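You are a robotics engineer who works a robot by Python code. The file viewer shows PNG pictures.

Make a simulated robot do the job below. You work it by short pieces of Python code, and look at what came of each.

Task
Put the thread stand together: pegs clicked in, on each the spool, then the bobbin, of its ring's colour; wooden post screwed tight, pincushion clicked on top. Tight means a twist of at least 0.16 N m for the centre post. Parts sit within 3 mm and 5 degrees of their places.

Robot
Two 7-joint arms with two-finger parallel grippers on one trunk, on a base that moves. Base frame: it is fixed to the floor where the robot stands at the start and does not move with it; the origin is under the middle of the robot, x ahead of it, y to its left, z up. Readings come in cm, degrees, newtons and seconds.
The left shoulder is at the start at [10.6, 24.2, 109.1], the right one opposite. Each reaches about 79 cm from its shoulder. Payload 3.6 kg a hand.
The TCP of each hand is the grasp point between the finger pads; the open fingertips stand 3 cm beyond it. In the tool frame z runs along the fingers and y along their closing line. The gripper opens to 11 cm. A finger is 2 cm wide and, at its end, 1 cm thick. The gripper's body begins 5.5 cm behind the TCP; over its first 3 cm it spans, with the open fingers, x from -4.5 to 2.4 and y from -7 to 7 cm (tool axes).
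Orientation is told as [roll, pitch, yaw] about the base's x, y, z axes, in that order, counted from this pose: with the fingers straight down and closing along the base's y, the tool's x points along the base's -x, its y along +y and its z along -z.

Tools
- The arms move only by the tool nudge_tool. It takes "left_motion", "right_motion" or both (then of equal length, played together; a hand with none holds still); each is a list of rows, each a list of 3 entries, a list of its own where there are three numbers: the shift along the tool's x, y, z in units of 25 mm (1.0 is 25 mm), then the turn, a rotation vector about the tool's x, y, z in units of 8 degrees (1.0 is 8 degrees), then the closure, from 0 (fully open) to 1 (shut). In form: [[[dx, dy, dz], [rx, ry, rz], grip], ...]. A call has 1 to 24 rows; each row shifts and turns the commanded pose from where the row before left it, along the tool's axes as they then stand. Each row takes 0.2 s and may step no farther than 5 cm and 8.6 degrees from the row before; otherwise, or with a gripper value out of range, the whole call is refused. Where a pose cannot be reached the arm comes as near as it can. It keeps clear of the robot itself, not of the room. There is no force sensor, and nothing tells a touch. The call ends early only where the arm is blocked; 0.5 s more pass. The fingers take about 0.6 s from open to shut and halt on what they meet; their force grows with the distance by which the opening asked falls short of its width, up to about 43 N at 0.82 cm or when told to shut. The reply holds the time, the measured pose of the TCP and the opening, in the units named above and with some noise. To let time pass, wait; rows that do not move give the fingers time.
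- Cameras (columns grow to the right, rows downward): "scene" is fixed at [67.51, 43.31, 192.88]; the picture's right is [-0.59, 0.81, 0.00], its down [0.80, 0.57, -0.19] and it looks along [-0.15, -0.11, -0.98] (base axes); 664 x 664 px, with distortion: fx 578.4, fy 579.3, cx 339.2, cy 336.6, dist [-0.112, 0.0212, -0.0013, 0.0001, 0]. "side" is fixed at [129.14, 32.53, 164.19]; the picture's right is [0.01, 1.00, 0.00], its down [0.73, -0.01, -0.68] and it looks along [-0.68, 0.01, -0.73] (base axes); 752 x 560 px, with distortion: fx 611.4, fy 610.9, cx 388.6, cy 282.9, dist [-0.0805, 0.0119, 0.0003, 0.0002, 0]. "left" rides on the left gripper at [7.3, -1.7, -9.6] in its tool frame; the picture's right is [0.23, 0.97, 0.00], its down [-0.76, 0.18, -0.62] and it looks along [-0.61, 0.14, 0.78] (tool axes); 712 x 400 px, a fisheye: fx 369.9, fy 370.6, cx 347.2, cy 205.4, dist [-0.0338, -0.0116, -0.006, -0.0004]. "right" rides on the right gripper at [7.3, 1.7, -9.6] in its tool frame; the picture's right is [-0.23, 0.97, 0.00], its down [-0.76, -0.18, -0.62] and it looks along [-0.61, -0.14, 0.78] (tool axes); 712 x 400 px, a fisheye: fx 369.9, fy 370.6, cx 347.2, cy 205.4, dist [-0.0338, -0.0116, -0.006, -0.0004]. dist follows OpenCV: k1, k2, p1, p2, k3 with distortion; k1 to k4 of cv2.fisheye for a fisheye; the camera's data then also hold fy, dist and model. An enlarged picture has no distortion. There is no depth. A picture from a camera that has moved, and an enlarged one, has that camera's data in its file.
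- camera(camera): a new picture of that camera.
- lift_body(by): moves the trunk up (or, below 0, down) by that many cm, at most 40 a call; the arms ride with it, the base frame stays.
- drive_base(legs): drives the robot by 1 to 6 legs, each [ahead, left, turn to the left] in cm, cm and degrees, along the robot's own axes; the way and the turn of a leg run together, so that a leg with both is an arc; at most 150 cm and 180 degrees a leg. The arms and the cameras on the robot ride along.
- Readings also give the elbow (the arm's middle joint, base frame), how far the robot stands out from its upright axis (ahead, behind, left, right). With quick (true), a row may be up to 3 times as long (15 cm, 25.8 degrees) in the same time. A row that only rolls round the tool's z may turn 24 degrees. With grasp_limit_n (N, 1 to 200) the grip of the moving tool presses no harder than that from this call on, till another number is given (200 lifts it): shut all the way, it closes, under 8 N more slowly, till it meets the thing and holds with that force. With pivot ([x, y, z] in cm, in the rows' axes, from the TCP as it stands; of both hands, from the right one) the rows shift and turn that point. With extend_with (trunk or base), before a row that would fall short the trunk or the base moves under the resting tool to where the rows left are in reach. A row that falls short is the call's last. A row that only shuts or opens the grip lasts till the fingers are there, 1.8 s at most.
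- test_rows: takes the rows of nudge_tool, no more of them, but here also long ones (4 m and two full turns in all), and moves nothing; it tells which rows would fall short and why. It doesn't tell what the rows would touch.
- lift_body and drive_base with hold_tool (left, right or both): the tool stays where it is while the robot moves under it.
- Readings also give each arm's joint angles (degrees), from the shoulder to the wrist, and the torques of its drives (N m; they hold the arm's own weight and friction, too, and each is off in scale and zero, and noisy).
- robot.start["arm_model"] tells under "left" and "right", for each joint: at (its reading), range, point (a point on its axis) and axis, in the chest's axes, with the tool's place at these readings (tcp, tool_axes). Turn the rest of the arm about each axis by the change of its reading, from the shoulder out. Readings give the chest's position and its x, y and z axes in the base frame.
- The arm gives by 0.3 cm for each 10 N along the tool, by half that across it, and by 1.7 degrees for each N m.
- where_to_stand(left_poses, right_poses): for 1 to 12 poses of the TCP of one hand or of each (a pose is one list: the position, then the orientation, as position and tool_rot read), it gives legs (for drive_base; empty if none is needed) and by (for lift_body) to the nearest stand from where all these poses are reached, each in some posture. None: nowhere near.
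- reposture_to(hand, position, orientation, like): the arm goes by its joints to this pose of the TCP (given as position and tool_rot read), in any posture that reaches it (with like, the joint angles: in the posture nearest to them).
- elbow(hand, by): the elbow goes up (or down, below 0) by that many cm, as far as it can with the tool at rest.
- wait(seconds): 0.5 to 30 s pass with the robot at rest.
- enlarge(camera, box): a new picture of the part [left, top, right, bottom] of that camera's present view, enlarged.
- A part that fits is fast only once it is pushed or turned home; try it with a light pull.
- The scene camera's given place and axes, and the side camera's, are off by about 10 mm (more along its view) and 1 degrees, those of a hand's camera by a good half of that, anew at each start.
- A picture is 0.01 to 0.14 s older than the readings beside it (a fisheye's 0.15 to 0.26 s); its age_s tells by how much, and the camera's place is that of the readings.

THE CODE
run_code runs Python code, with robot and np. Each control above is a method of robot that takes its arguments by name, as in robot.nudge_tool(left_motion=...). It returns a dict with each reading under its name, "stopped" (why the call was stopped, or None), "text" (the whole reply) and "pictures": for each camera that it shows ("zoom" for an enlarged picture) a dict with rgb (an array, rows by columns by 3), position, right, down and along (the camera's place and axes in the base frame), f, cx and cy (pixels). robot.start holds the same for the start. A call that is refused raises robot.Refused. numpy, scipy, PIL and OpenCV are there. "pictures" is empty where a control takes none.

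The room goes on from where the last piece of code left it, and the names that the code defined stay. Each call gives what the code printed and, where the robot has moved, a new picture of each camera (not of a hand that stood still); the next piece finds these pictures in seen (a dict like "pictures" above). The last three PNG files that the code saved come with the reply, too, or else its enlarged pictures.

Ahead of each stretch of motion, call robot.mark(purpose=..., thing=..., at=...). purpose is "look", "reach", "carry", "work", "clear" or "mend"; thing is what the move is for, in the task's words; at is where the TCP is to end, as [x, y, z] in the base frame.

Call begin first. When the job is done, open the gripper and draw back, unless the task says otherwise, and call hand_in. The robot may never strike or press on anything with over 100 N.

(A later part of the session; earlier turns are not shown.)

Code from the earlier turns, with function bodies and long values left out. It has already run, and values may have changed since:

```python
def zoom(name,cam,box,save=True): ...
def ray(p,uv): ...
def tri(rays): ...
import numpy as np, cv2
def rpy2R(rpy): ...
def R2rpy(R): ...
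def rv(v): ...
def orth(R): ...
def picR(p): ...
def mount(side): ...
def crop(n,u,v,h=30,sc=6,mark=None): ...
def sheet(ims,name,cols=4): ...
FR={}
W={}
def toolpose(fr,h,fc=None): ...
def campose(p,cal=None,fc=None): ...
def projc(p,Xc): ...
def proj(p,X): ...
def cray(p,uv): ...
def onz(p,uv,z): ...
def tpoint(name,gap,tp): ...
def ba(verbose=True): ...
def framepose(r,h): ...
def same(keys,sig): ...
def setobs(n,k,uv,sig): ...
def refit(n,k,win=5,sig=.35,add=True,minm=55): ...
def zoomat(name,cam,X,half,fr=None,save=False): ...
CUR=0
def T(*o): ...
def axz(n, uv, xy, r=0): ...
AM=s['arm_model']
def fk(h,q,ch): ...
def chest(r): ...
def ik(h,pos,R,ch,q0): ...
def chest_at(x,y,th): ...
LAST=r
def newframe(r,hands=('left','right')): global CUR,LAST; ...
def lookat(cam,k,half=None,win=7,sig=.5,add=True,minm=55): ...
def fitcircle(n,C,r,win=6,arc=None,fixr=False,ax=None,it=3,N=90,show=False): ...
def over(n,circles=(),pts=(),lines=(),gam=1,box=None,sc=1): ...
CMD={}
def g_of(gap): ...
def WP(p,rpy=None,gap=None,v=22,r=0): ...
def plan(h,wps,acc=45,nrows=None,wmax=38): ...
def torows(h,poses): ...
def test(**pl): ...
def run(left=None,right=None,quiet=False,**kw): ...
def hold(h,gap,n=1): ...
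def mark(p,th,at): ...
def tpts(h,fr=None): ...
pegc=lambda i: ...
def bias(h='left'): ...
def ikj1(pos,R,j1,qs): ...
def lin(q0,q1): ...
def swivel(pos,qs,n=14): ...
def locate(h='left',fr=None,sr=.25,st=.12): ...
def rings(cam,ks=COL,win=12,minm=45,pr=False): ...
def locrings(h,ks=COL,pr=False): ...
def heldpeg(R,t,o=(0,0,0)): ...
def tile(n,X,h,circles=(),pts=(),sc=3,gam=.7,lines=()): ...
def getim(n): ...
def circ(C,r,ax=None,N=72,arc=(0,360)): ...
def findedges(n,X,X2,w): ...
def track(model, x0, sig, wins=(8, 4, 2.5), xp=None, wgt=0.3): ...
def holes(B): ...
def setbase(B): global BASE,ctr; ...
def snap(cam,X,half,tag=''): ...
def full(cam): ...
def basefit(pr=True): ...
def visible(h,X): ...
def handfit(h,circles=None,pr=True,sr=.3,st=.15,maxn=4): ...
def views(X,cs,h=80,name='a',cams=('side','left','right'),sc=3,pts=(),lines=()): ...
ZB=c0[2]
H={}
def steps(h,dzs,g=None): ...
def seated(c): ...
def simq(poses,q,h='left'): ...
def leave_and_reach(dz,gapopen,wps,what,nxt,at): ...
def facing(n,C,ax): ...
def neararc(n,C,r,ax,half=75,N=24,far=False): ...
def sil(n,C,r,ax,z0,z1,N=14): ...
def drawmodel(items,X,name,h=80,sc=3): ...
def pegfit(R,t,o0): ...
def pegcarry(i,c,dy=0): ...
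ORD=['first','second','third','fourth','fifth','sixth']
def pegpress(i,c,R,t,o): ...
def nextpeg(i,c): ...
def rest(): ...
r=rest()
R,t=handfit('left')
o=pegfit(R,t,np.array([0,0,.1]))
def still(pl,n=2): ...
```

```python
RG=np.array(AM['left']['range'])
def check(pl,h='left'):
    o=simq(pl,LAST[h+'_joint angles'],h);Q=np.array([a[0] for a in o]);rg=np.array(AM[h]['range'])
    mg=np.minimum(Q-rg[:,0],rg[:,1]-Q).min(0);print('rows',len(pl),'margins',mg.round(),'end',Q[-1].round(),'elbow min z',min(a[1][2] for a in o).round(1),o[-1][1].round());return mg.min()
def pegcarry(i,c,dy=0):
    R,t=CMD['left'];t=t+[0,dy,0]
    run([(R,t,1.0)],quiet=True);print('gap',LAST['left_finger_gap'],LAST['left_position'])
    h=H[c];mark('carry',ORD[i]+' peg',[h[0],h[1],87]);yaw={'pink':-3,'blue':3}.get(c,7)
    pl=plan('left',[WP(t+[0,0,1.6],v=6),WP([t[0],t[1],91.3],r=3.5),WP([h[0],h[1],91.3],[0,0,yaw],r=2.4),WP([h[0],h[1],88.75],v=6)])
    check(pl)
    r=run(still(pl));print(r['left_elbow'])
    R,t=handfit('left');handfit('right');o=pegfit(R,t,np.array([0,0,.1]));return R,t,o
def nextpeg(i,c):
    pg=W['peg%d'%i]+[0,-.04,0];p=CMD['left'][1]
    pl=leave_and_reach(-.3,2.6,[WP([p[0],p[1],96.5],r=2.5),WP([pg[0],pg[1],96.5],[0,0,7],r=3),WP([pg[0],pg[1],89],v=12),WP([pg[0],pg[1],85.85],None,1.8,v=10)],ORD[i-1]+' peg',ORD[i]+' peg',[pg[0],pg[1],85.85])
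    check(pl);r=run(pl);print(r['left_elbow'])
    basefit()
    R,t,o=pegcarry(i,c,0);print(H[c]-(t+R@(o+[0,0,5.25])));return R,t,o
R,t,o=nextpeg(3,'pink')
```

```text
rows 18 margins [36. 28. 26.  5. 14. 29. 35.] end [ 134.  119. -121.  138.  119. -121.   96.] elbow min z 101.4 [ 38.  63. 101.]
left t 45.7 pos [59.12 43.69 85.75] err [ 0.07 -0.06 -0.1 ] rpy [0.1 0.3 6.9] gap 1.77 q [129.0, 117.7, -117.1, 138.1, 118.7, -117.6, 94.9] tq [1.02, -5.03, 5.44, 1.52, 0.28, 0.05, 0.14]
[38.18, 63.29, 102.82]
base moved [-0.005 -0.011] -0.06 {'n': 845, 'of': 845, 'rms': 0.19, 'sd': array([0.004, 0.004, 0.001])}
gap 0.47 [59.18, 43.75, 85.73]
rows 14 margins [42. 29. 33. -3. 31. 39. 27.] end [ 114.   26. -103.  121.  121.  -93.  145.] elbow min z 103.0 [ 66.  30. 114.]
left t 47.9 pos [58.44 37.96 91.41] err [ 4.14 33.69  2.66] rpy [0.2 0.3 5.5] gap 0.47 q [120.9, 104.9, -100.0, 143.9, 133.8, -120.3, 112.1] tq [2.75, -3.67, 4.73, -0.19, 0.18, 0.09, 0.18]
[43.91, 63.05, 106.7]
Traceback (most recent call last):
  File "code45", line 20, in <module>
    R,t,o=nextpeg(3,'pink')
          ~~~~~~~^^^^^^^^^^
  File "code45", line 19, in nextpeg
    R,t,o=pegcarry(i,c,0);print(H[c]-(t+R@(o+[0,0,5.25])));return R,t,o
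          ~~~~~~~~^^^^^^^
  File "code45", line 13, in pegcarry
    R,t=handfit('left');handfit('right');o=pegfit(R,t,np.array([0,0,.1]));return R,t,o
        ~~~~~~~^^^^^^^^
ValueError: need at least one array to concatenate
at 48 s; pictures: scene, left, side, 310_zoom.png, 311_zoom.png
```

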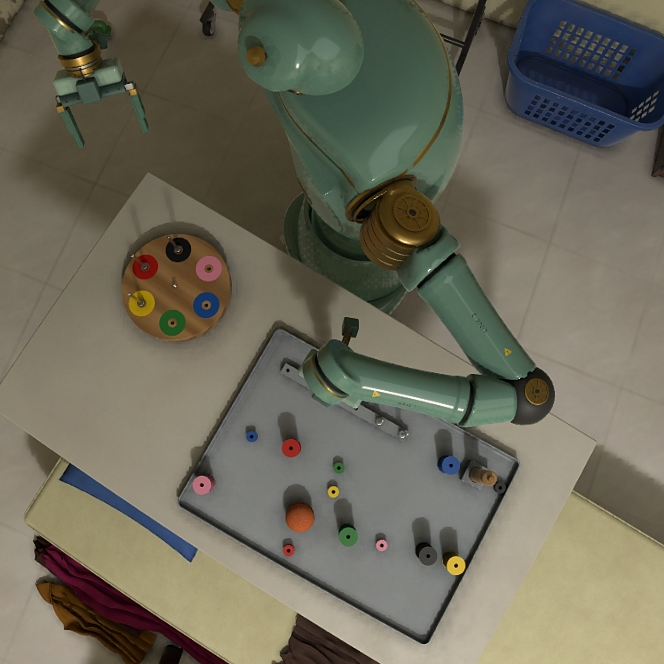

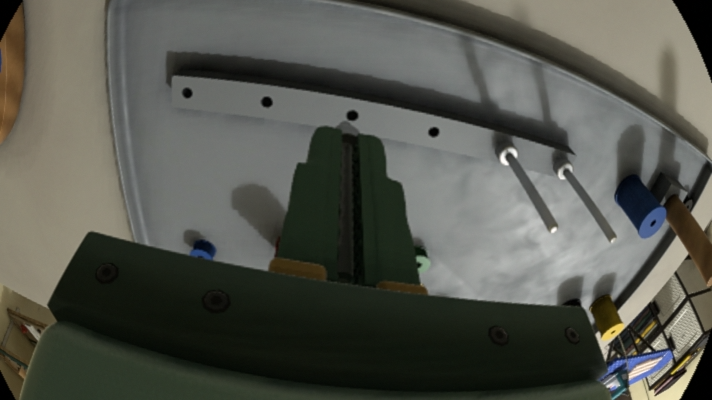

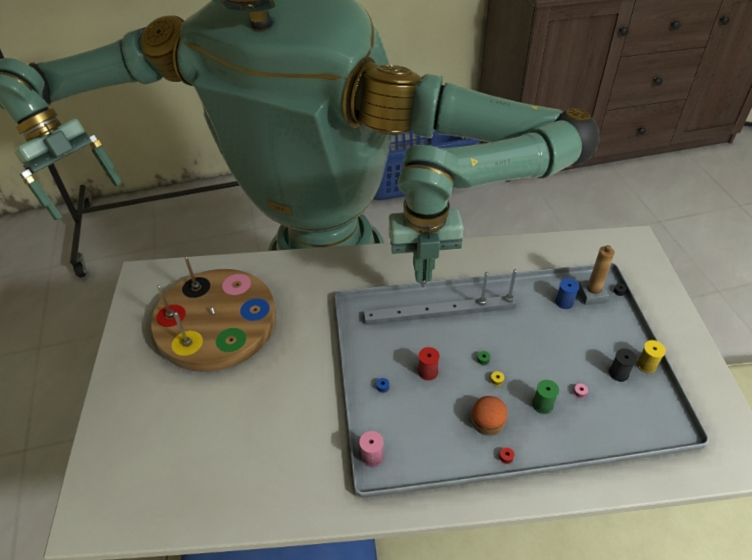

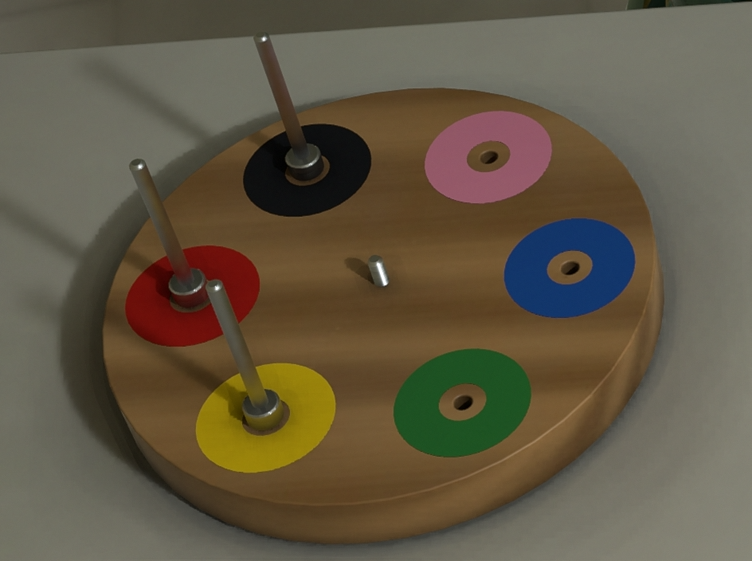

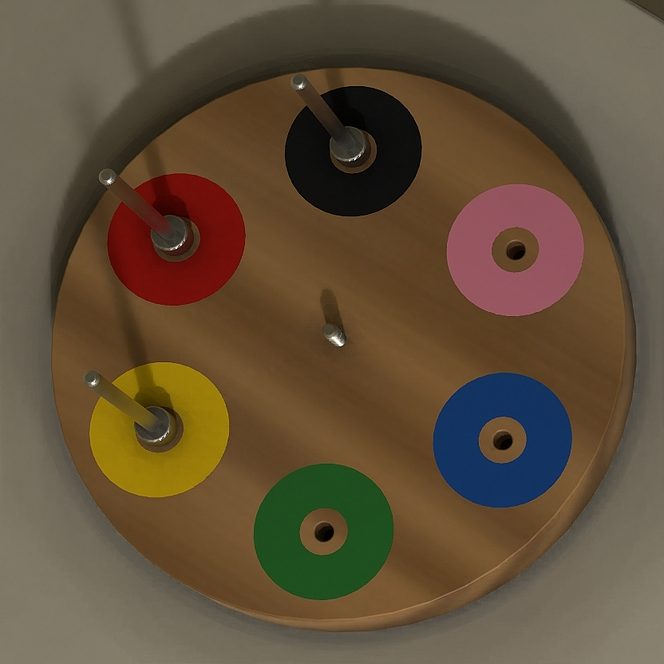

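```python
print(LAST['text']);print(LAST['stopped'])
R,t=toolpose(CUR,'left');CMD['left']=(rpy2R([0,0,R2rpy(R)[2]]),t.copy())
h=H['pink']
pl=plan('left',[WP([61,27,91.3],r=8),WP([h[0],h[1],91.3],[0,0,-3],r=2.4),WP([h[0],h[1],88.9],v=6)]);check(pl);test(left=pl)
```

```text
time: 47.9
left_position: [58.42, 38.01, 91.5]
left_tool_rot: [0.2, 0.3, 5.5]
left_finger_gap: 0.47
left_joint angles: [120.9, 104.9, -100.0, 143.9, 133.8, -120.3, 112.1]
left_joint torques: [2.75, -3.67, 4.73, -0.19, 0.18, 0.09, 0.18]
left_elbow: [43.91, 63.05, 106.7]
left hand out of reach, approached as far as the arm can: row 5 (row 5: joint 4 at its end (1 is at the shoulder); short by 3.1 cm and 1.0 degrees)
right_position: [46.09, -21.94, 99.4]
right_tool_rot: [-0.1, -32.0, 50.1]
right_finger_gap: 10.96
right_joint angles: [76.3, 61.9, -42.3, 125.7, 133.2, -102.2, 16.6]
right_joint torques: [9.22, 2.83, 5.76, 0.1, 0.25, 0.32, 0.04]
right_elbow: [15.95, -41.21, 103.01]
left joints allow a turn about the tool's z of: [310.0, -60.0]
trunk travel left (down, up): [-20.9, 55.4]
robot x, y, heading: [14.54, 15.76, -25.7]
stands out: [51.7, 32.4, 61.8, 58.4]
chest position: [22.62, 11.85, 109.24]
chest axes: [[0.8721, -0.4234, -0.2453], [0.4367, 0.8996, 0.0001], [0.2206, -0.1072, 0.9695]]
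None
rows 11 margins [49. 45. 44.  0. 31. 46. 26.] end [ 113.   27. -101.  121.  122.  -96.  146.] elbow min z 107.2 [ 66.  30. 113.]
every row is in reach
at 48 s; pictures: scene, side
```

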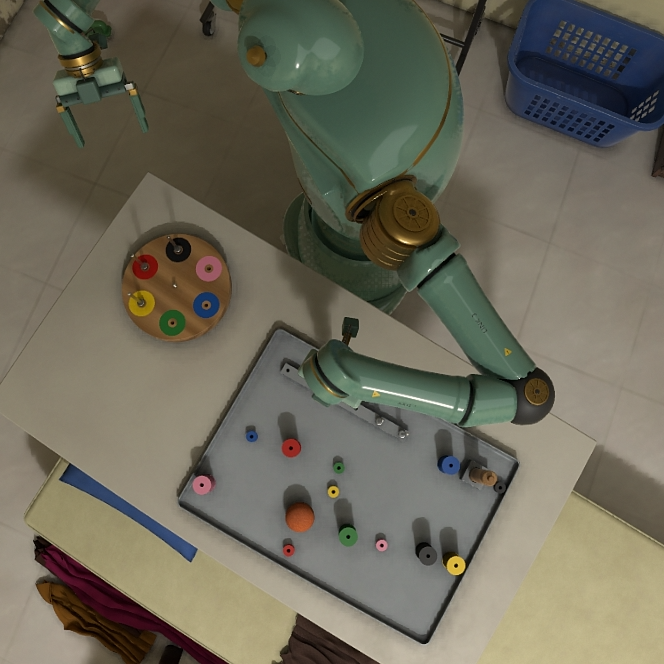

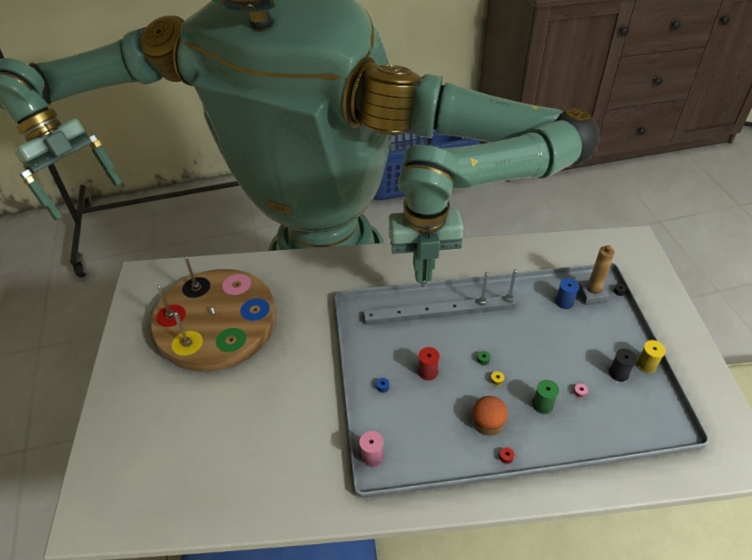

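```python
_run=run
def run(left=None,right=None,**kw):
    pl={h:p for h,p in(('left',left),('right',right)) if p}
    if len(list(pl.values())[0])>6:
        tx=robot.test_rows(**{h+'_motion':torows(h,p[:24]) for h,p in pl.items()})['text']
        assert 'every row is in reach' in tx,tx
    r=_run(left,right,**kw)
    assert 'out of reach' not in r['text'] and not r['stopped'],r['text']
    return r
pl=plan('left',[WP([62,28,91.3],r=8),WP([h[0],h[1],91.3],[0,0,-3],r=2.4),WP([h[0],h[1],88.9],v=6)])
r=run(still(pl))
R,t=handfit('left');handfit('right');o=pegfit(R,t,np.array([0,0,.1]));print(H['pink']-(t+R@(o+[0,0,5.25])))
```

```text
left t 50.7 pos [54.04  4.09 88.8 ] err [-0.26 -0.18 -0.1 ] rpy [-0.3  0.3 -3. ] gap 0.47 q [115.8, 25.5, -104.6, 121.3, 121.5, -90.8, 143.7] tq [13.81, -0.1, 5.82, -0.49, 0.27, 0.11, 0.11]
left fit [54.083  4.092 88.82 ] [-0.09  0.25 -2.95] corr [ 0.19 -0.07  0.02] [0.04 0.01 0.02] 344 402 0.49 [0.013 0.011 0.017]
right fit [ 45.957 -22.058  99.462] [ 4.000e-02 -3.225e+01  5.005e+01] corr [ 0.2  -0.05  0.02] [-0.11 -0.11  0.03] 382 442 0.47 [0.053 0.078 0.078]
peg in hand [0.019 0.018 0.085] {'n': 115, 'of': 163, 'rms': 0.42, 'sd': array([0.005, 0.008, 0.01 ])}
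[ 0.25591072  0.16059501 -0.72499936]
at 51 s; pictures: scene, left, side, a.png
```

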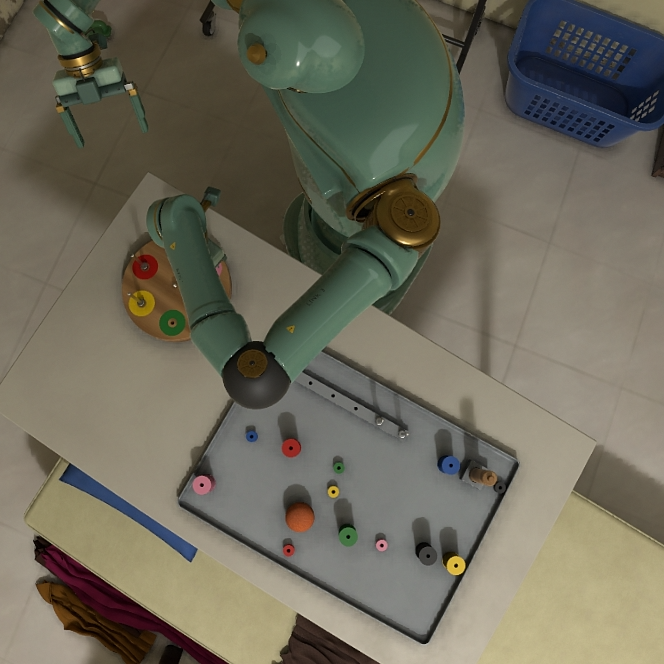

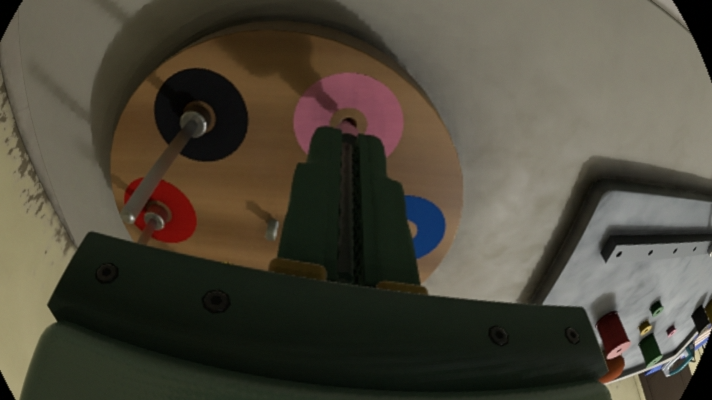

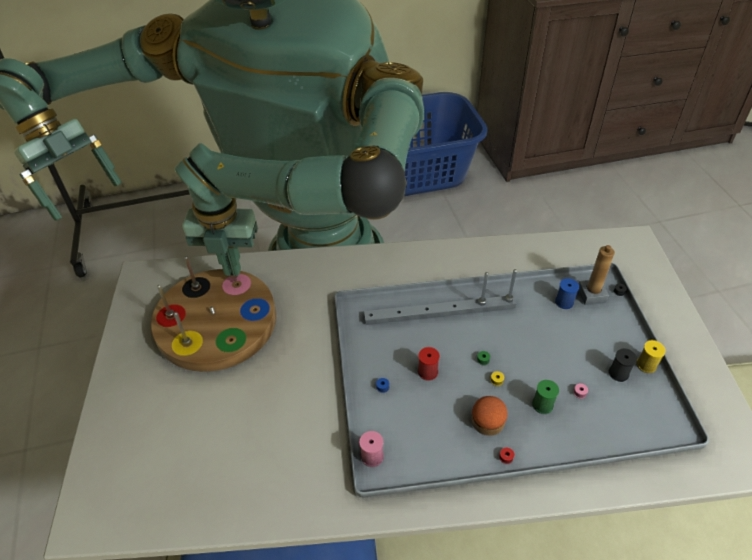

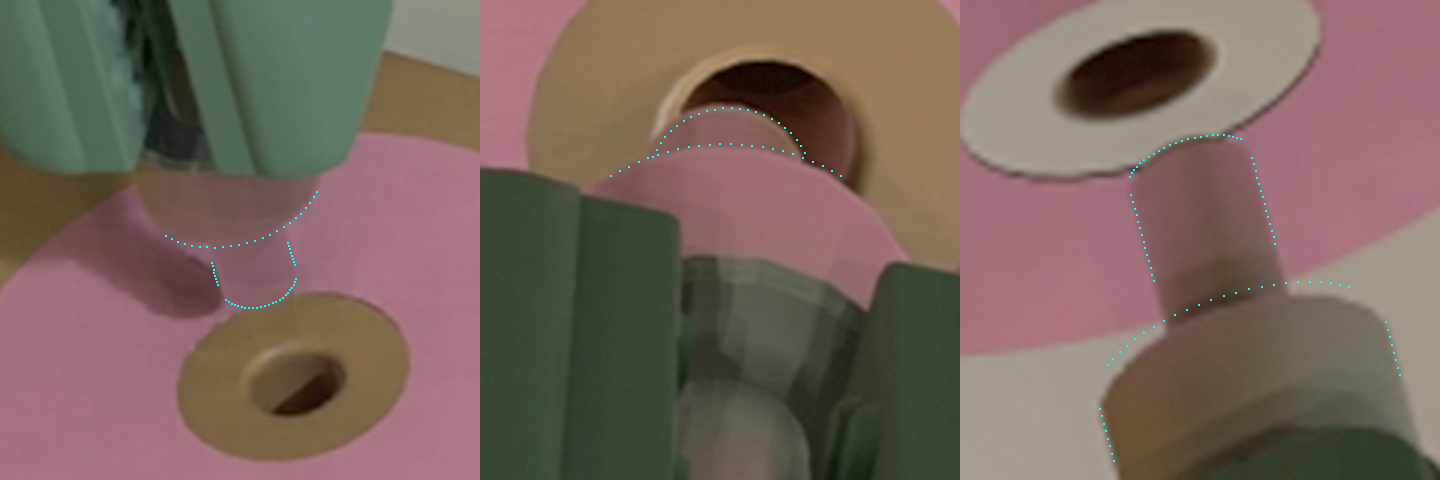

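```python
CMD['left']=(rpy2R([0,.2,-3]),CMD['left'][1]+[-.2,-.15,-.06])
def pegpress(i,c,R,t,o):
    d=H[c]-(t+R@(o+[0,0,5.25]));print('corr',d.round(3))
    assert np.hypot(*d[:2])<.35
    p=CMD['left'][1]+[d[0],d[1],0];zb=CMD['left'][1][2]-t[2];zs=ZB+4.05+o[2];yaw=R2rpy(CMD['left'][0])[2]
    mark('work',ORD[i]+' peg',[H[c][0],H[c][1],zs])
    r=run(plan('left',[WP([p[0],p[1],zs+1.6+zb],[0,0,yaw],v=2),WP([p[0],p[1],zs-.65+zb],v=2.5)]))
    z=FR[CUR]['left'][1][2];print('above seat',round(z-zs,2))
    if z-zs>.2:print('NOT SEATED');return False
    r=run(steps('left',[.3,.3,.2,.15,0]),grasp_limit_n=1.5)
    handfit('right')
    views(H[c]+[0,0,.5],seated(c),cams=('side','right'));return True
pegpress(3,'pink',R,t,o)
```

```text
corr [ 0.256  0.161 -0.725]
left t 52.2 pos [54.32  4.24 86.85] err [-0.03 -0.03  0.58] rpy [-0.3  0.3 -3. ] gap 0.47 q [113.1, 25.8, -105.9, 120.8, 117.7, -89.6, 142.9] tq [9.43, 0.73, 1.76, -1.15, -0.42, -0.42, 0.1]
above seat -0.05
left t 53.3 pos [54.59  4.39 87.12] err [ 0.24  0.12 -0.09] rpy [-0.   0.2 -3. ] gap 0.59 q [113.2, 26.0, -105.1, 120.9, 118.6, -91.0, 143.4] tq [15.1, 0.45, 7.32, -0.16, 0.01, 0.09, 0.09]
right fit [ 45.961 -22.117  99.509] [ -0.28 -32.11  50.39] corr [-0.08 -0.1   0.28] [-0.06 -0.1  -0.01] 396 494 0.47 [0.052 0.066 0.057]
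at 53 s; pictures: scene, left, side, a.png
```

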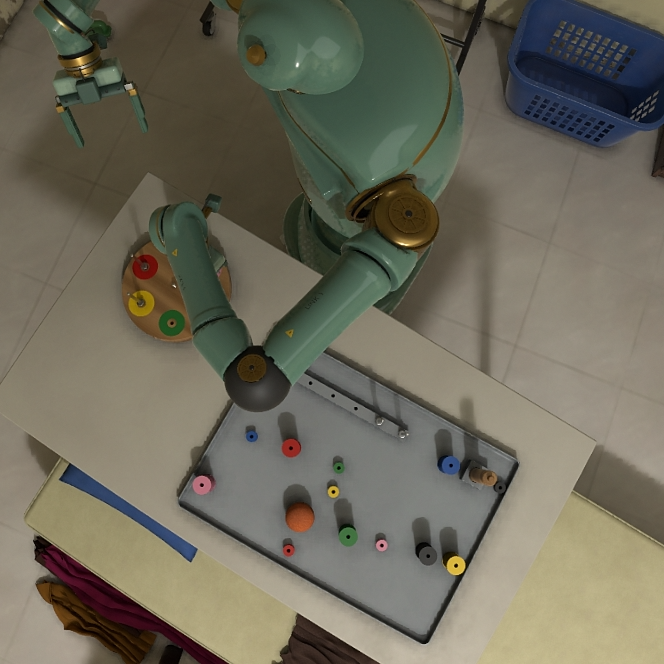

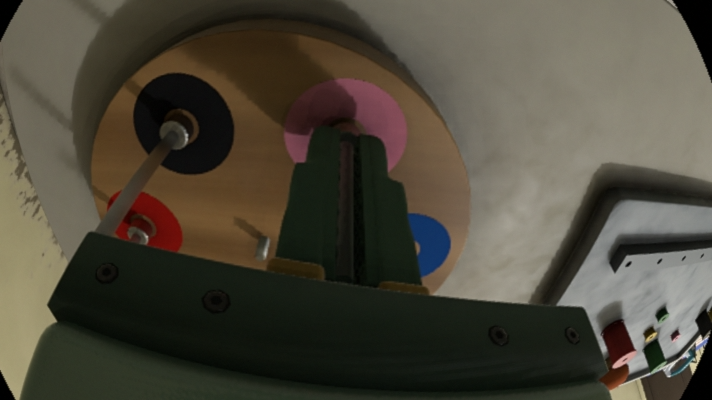

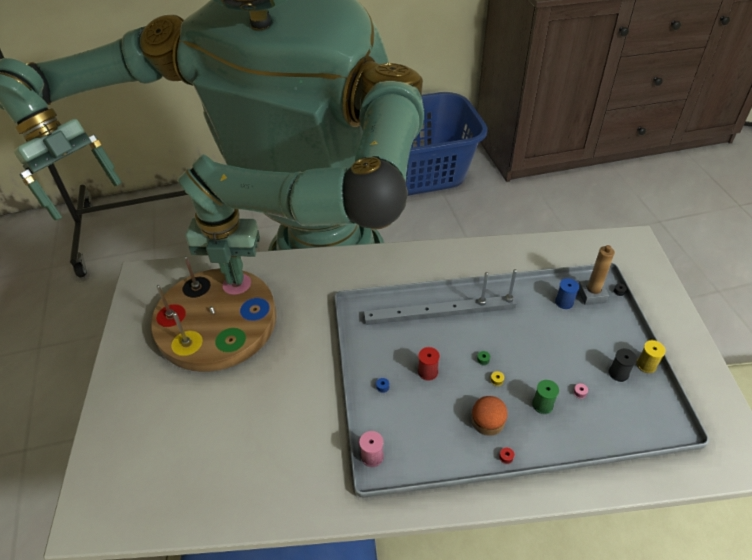

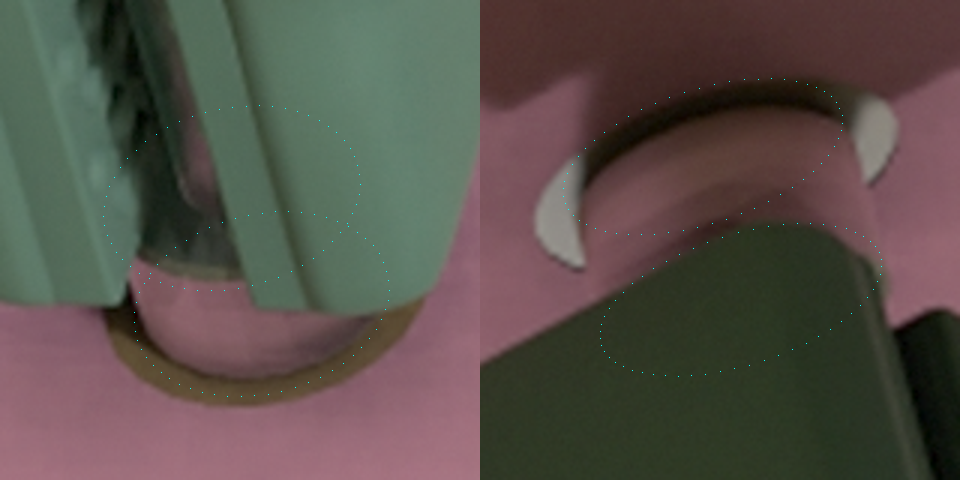

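```python
CMD['left']=(rpy2R([0,.1,-3]),CMD['left'][1]+[.12,.07,0])
def pegcarry(i,c):
    R,t=CMD['left']
    run([(R,t,1.0)],quiet=True);print('gap',LAST['left_finger_gap'],LAST['left_position'])
    h=H[c];mark('carry',ORD[i]+' peg',[h[0],h[1],87]);yaw={'pink':-3,'blue':3}.get(c,7)
    pl=plan('left',[WP(t+[0,0,1.6],v=6),WP([t[0],t[1],91.3],r=3.5),WP([63.5,32,91.3],r=12),WP([h[0],h[1],91.3],[0,0,yaw],r=2.4),WP([h[0],h[1],88.75],v=6)])
    check(pl)
    r=run(still(pl));print(r['left_elbow'])
    R,t=handfit('left');handfit('right');o=pegfit(R,t,np.array([0,0,.1]));return R,t,o
def nextpeg(i,c):
    pg=W['peg%d'%i]+[0,-.04,0];p=CMD['left'][1]
    pl=leave_and_reach(-.3,2.6,[WP([p[0],p[1],96.5],r=2.5),WP([63.5,31,96.5],r=12),WP([pg[0],pg[1],96.5],[0,0,7],r=3),WP([pg[0],pg[1],89],v=12),WP([pg[0],pg[1],85.9],None,1.8,v=10)],ORD[i-1]+' peg',ORD[i]+' peg',[pg[0],pg[1],85.85])
    assert check(pl)>2;r=run(pl);print(r['left_elbow'])
    assert np.linalg.norm(FR[CUR]['left'][1]-CMD['left'][1])<.25
    basefit()
    R,t,o=pegcarry(i,c);print(H[c]-(t+R@(o+[0,0,5.25])));return R,t,o
R,t,o=nextpeg(4,'green')
```

```text
rows 18 margins [21. 14. 27.  8.  6. 14. 28.] end [ 149.  133. -120.  134.  134. -150.  101.] elbow min z 94.2 [34. 61. 94.]
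left t 58.3 pos [58.47 48.82 85.76] err [ 0.06  0.11 -0.14] rpy [ 0.  -0.2  6.9] gap 1.75 q [130.1, 126.9, -113.2, 134.1, 120.3, -123.2, 84.9] tq [-1.03, -5.62, 5.45, 1.93, 0.17, 0.11, 0.07]
[33.33, 63.11, 100.84]
base moved [0.05  0.081] -0.58 {'n': 839, 'of': 840, 'rms': 0.19, 'sd': array([0.004, 0.004, 0.001])}
gap 0.5 [58.5, 48.78, 85.75]
rows 15 margins [41. 21. 37.  6. 31. 37. 42.] end [ 112.   33. -103.  102.  124.  -96.  129.] elbow min z 101.5 [ 66.  34. 112.]
left t 62.5 pos [67.03  5.45 88.57] err [-0.11  0.08 -0.18] rpy [ 0.  -0.1  6.9] gap 0.5 q [113.1, 33.1, -104.0, 102.3, 124.2, -95.4, 129.5] tq [15.72, -0.38, 6.5, -0.63, 0.23, 0.15, 0.09]
[65.85, 34.16, 112.61]
left fit [67.026  5.429 88.662] [ 0.05 -0.18  6.84] corr [ 0.04 -0.04 -0.05] [-0.   -0.02  0.09] 320 342 0.48 [0.015 0.013 0.011]
right fit [ 45.927 -22.098  99.538] [ 1.000e-02 -3.220e+01  5.001e+01] corr [ 0.15 -0.03  0.03] [-0.09 -0.09  0.03] 393 463 0.47 [0.058 0.072 0.08 ]
peg in hand [0.11  0.001 0.045] {'n': 123, 'of': 148, 'rms': 0.48, 'sd': array([0.005, 0.006, 0.009])}
[ 0.20954408 -0.04779239 -0.60608534]
at 62 s; pictures: scene, left, side, a.png
```

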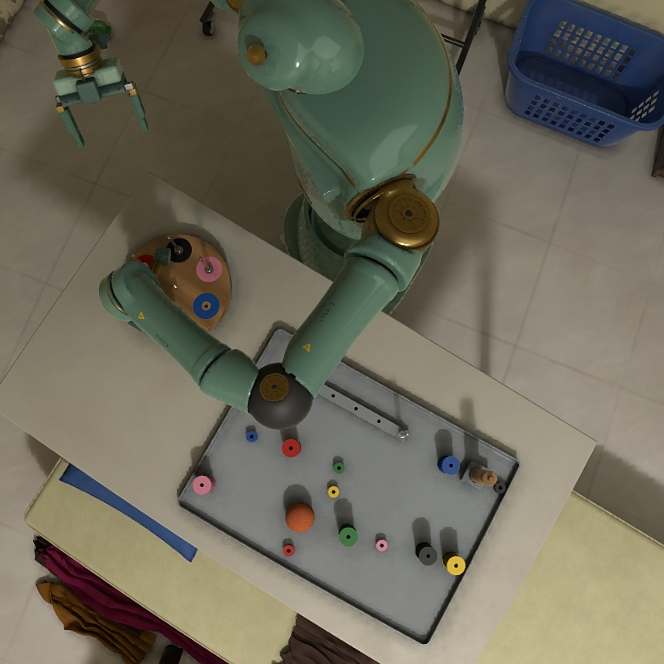

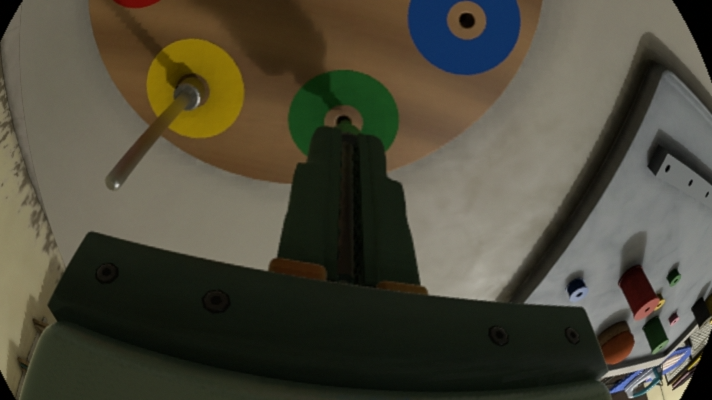

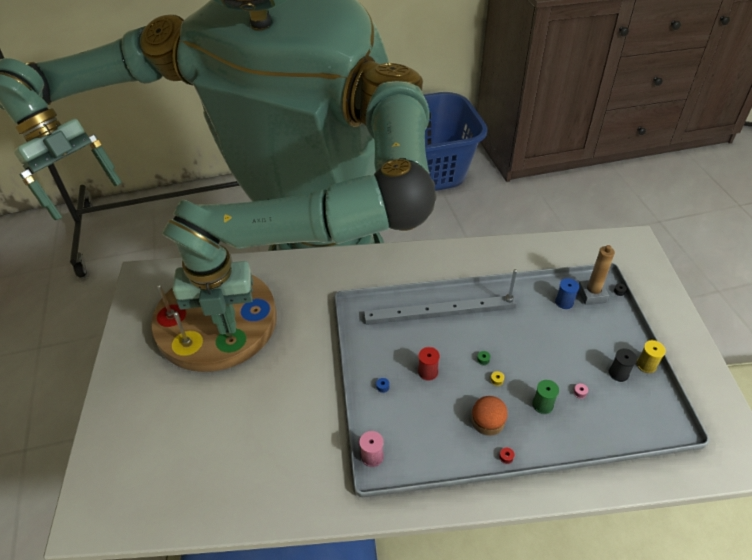

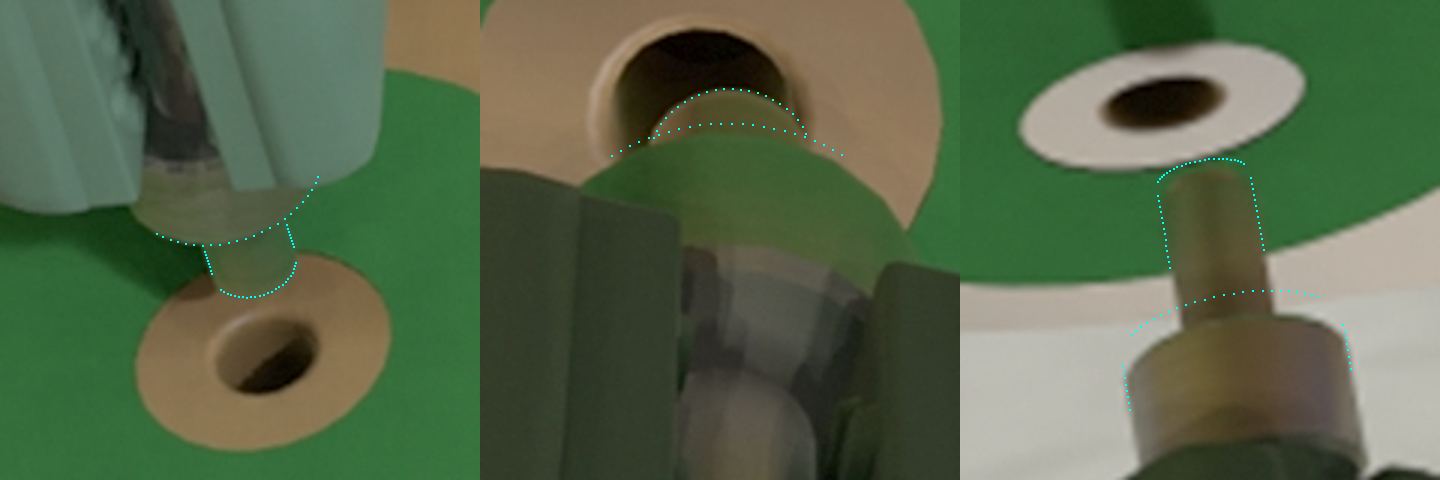

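```python
pegpress(4,'green',R,t,o+[-.04,0,0])
```

```text
corr [ 0.17  -0.053 -0.606]
left t 63.9 pos [67.27  5.41 86.77] err [-0.05  0.09  0.47] rpy [-0.  0.  7.] gap 0.5 q [110.6, 32.8, -104.3, 101.2, 121.5, -93.7, 128.4] tq [11.15, -0.99, 3.39, -1.0, -0.47, 0.15, 0.17]
above seat -0.09
left t 64.9 pos [67.2   5.42 87.03] err [-0.11  0.09 -0.22] rpy [ 0.1 -0.3  7. ] gap 0.59 q [111.3, 32.8, -104.4, 101.7, 121.9, -94.0, 128.9] tq [16.83, -0.99, 8.06, -0.74, 0.2, 0.14, 0.09]
right fit [ 45.974 -22.077  99.481] [  0.06 -32.06  49.87] corr [ 0.05  0.07 -0.11] [-0.07 -0.02 -0.04] 441 574 0.49 [0.032 0.046 0.042]
at 65 s; pictures: scene, left, side, a.png
```

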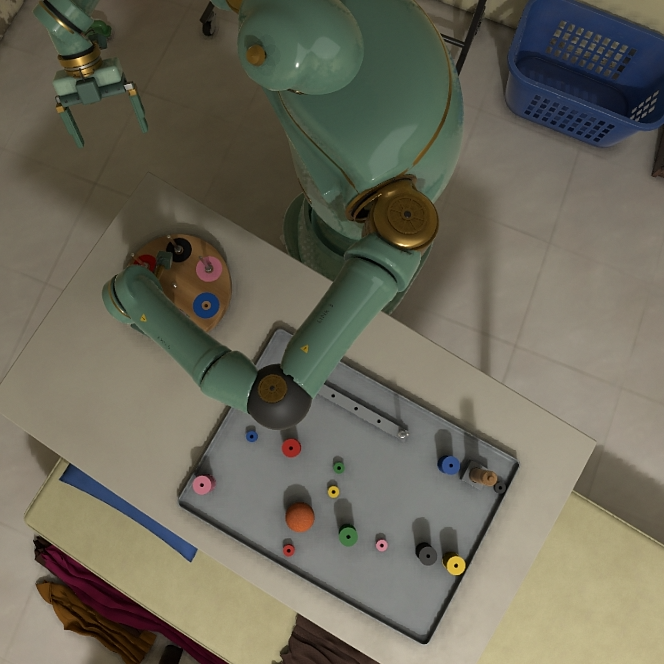

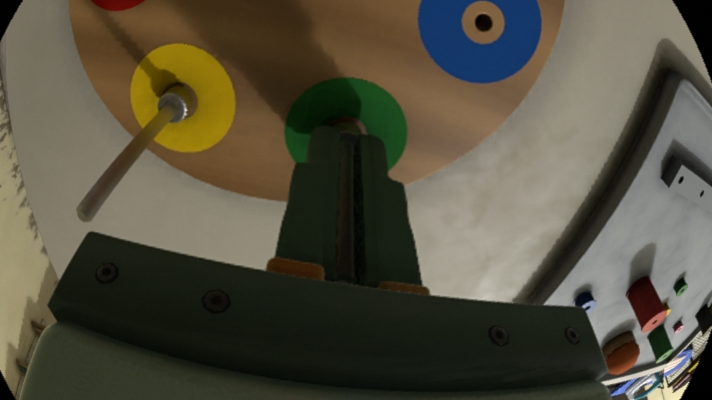

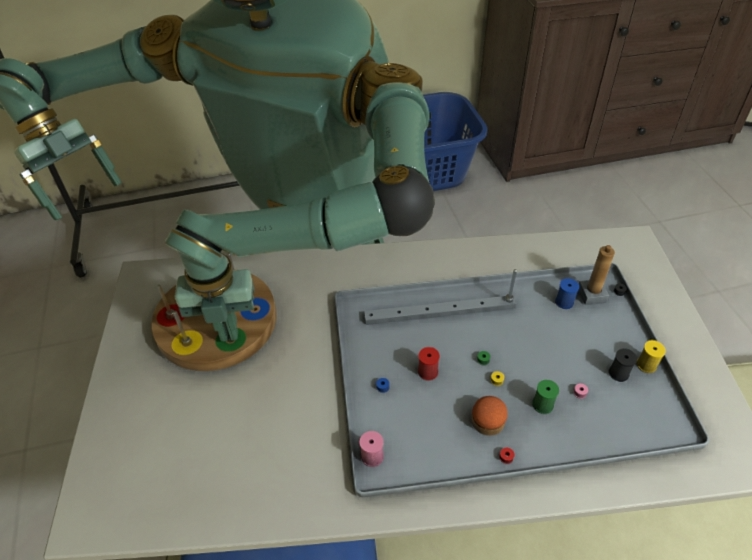

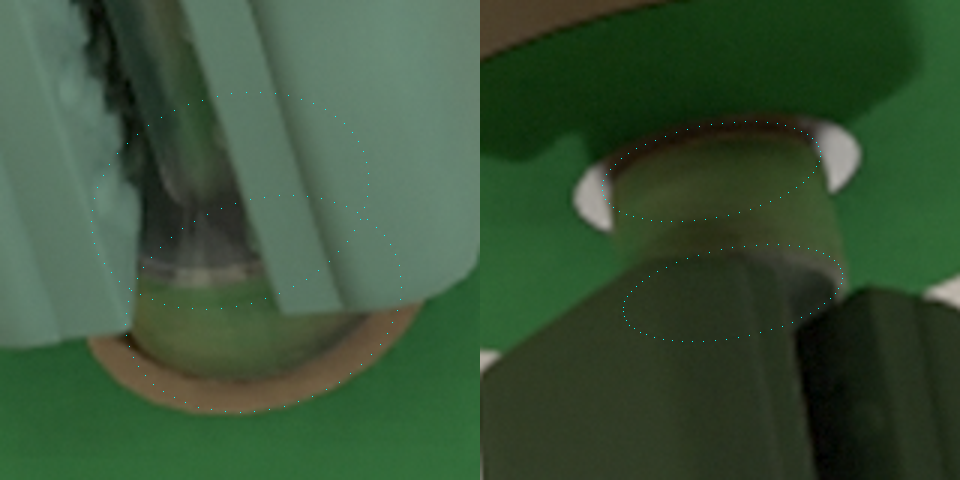

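```python
CMD['left']=(CMD['left'][0],CMD['left'][1]+[-.04,.05,-.08])
def still(pl,n=3):return pl+[pl[-1]]*n
R,t,o=nextpeg(5,'blue')
```

```text
rows 19 margins [18.  8. 32.  8.  3. -1. 41.] end [ 152.  139. -115.  129.  143. -165.  100.] elbow min z 92.2 [32. 59. 92.]
Traceback (most recent call last):
  File "code51", line 4, in <module>
    R,t,o=nextpeg(5,'blue')
          ~~~~~~~^^^^^^^^^^
  File "code49", line 14, in nextpeg
    assert check(pl)>2;r=run(pl);print(r['left_elbow'])
           ^^^^^^^^^^^
AssertionError
at 66 s; pictures: scene, left, side
```

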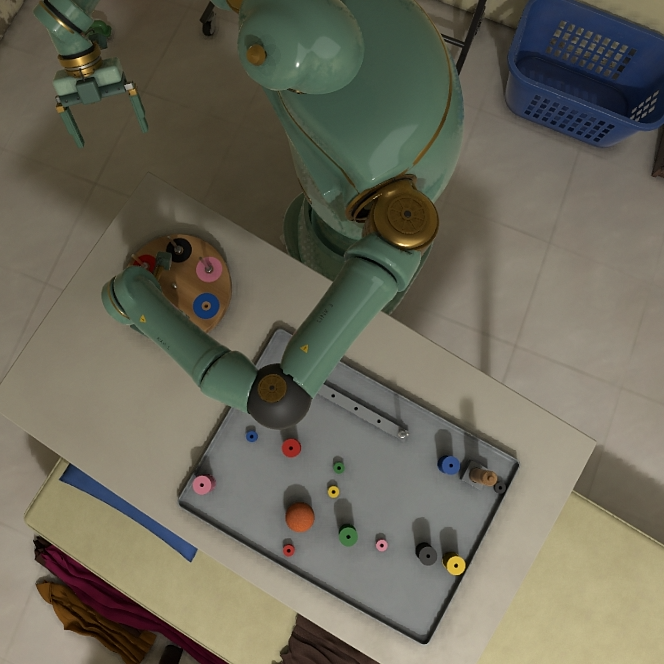

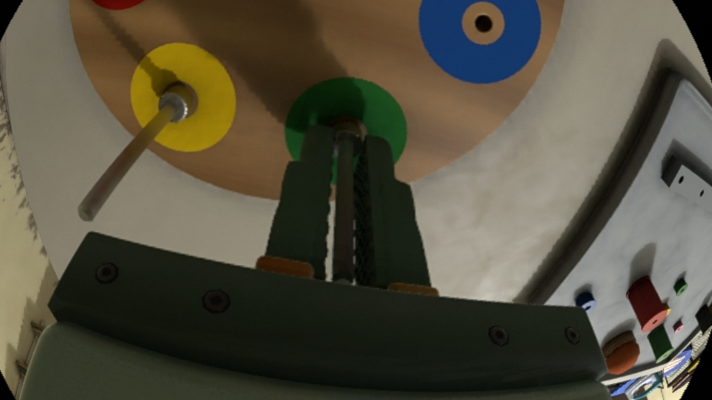

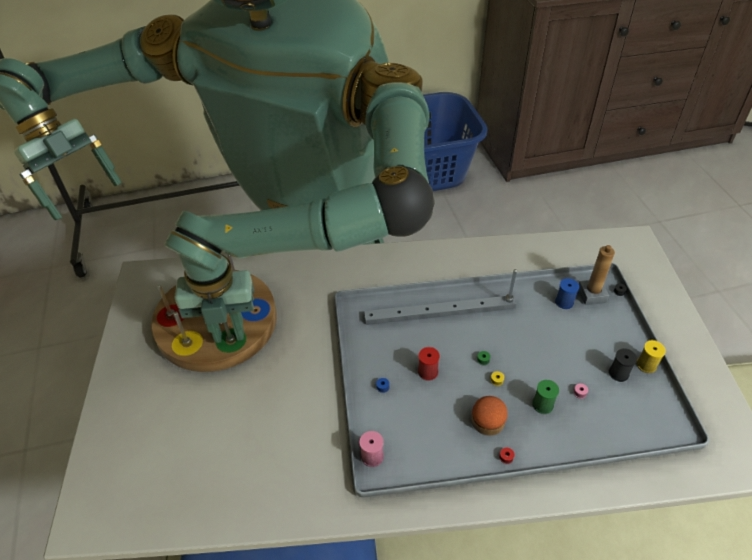

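```python
i=5;c='blue';pg=W['peg5']+[0,-.04,0];p=CMD['left'][1]
pl=plan('left',[WP([p[0],p[1],96.5],r=2.5),WP([63.5,31,95.5],r=12),WP([pg[0],pg[1],95.5],[0,0,7],r=2.5),WP([pg[0],pg[1],89],v=12),WP([pg[0],pg[1],85.9],None,1.8,v=10)])
r=run(pl);print(r['left_elbow'])
assert np.linalg.norm(FR[CUR]['left'][1]-CMD['left'][1])<.25
basefit()
R,t,o=pegcarry(i,c);print(H[c]-(t+R@(o+[0,0,5.25])))
```

```text
left t 70.3 pos [57.98 53.54 86.03] err [ 0.21 -0.12  0.13] rpy [-0.   0.3  6.9] gap 1.78 q [128.0, 131.4, -108.3, 128.4, 121.5, -124.5, 74.8] tq [-2.57, -5.09, 5.88, 1.7, 0.3, 0.08, 0.21]
[30.77, 62.8, 101.17]
Traceback (most recent call last):
  File "code52", line 5, in <module>
    assert np.linalg.norm(FR[CUR]['left'][1]-CMD['left'][1])<.25
           ^^^^^^^^^^^^^^^^^^^^^^^^^^^^^^^^^^^^^^^^^^^^^^^^^^^^^
AssertionError
at 70 s; pictures: scene, left, side
```

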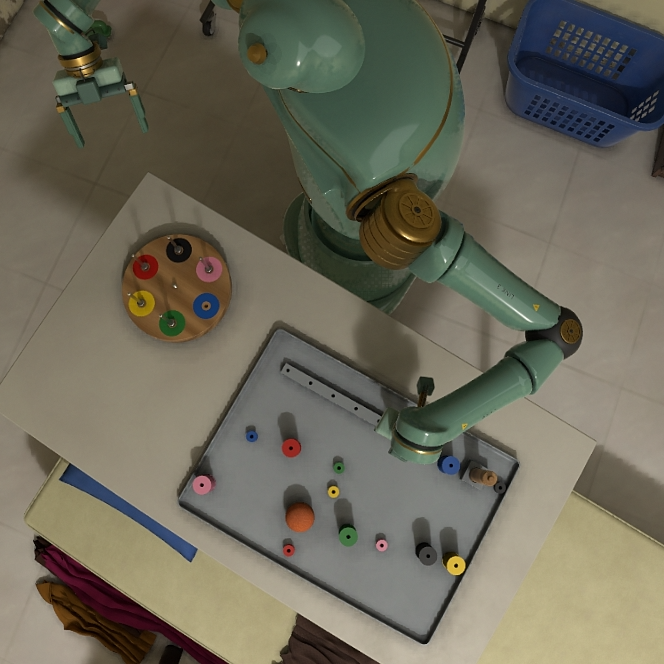

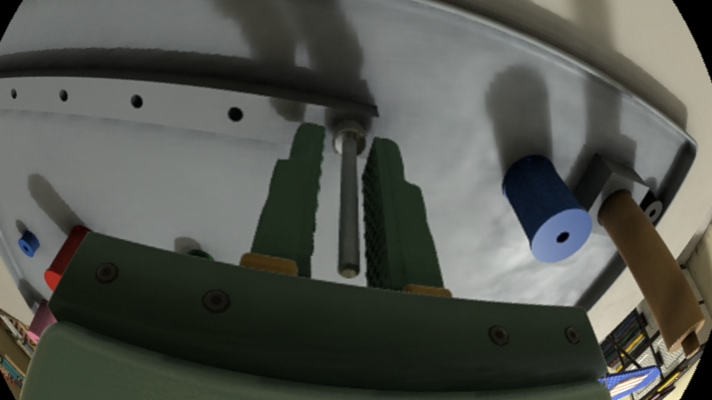

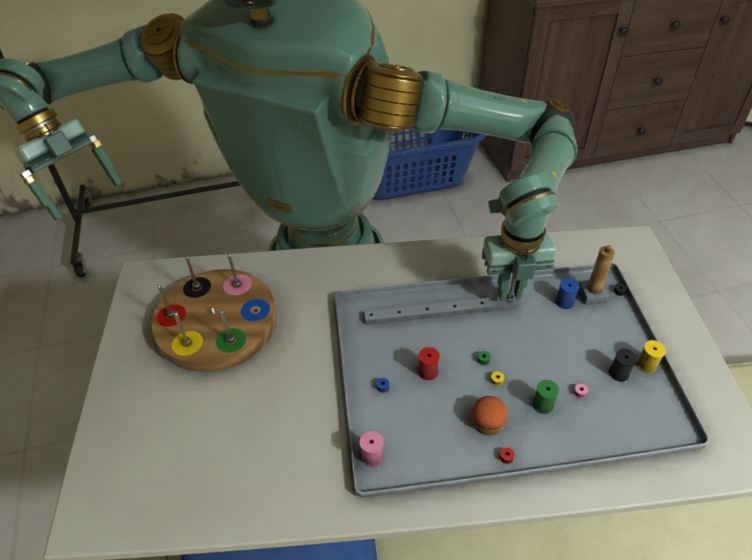

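```python
basefit()
R,t=CMD['left'];t2=t+[-.1,.06,-.1]
def pegcarry2(i,c,t):
    R=CMD['left'][0]
    run([(R,t,1.0)],quiet=True);print('gap',LAST['left_finger_gap'],LAST['left_position'])
    h=H[c];mark('carry',ORD[i]+' peg',[h[0],h[1],87]);yaw=3
    pl=plan('left',[WP(t+[0,0,1.6],v=6),WP([t[0],t[1],91.3],r=3.5),WP([63.5,32,91.3],r=12),WP([h[0],h[1],91.3],[0,0,yaw],r=2.4),WP([h[0],h[1],88.8],v=6)])
    r=run(still(pl));print(r['left_elbow'])
    R,t=handfit('left');handfit('right');o=pegfit(R,t,np.array([0.1,0,.1]));return R,t,o
R,t,o=pegcarry2(5,'blue',t2);print(H[c]-(t+R@(o+[0,0,5.25])))
```

```text
base moved [ 0.004 -0.001] -0.02 {'n': 835, 'of': 836, 'rms': 0.19, 'sd': array([0.004, 0.004, 0.001])}
gap 0.47 [57.89, 53.63, 85.91]
left t 74.6 pos [60.46  8.65 88.95] err [-0.03  0.07  0.15] rpy [-0.   0.1  3.1] gap 0.47 q [112.4, 38.4, -101.1, 119.8, 122.7, -98.0, 139.4] tq [13.79, -0.81, 6.2, -0.84, 0.26, 0.11, 0.09]
[65.79, 36.54, 111.78]
left fit [60.477  8.589 88.993] [0.02 0.24 3.07] corr [ 0.03  0.1  -0.06] [ 0.02 -0.06  0.04] 449 483 0.46 [0.007 0.009 0.016]
right fit [ 45.95  -22.092  99.448] [ 1.000e-02 -3.220e+01  5.002e+01] corr [ 0.14 -0.06  0.03] [-0.07 -0.04 -0.05] 439 583 0.51 [0.032 0.047 0.043]
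peg in hand [0.101 0.016 0.289] {'n': 129, 'of': 181, 'rms': 0.4, 'sd': array([0.005, 0.006, 0.009])}
[ 0.13616596 -0.02166089 -0.69422664]
at 75 s; pictures: scene, left, side, a.png
```

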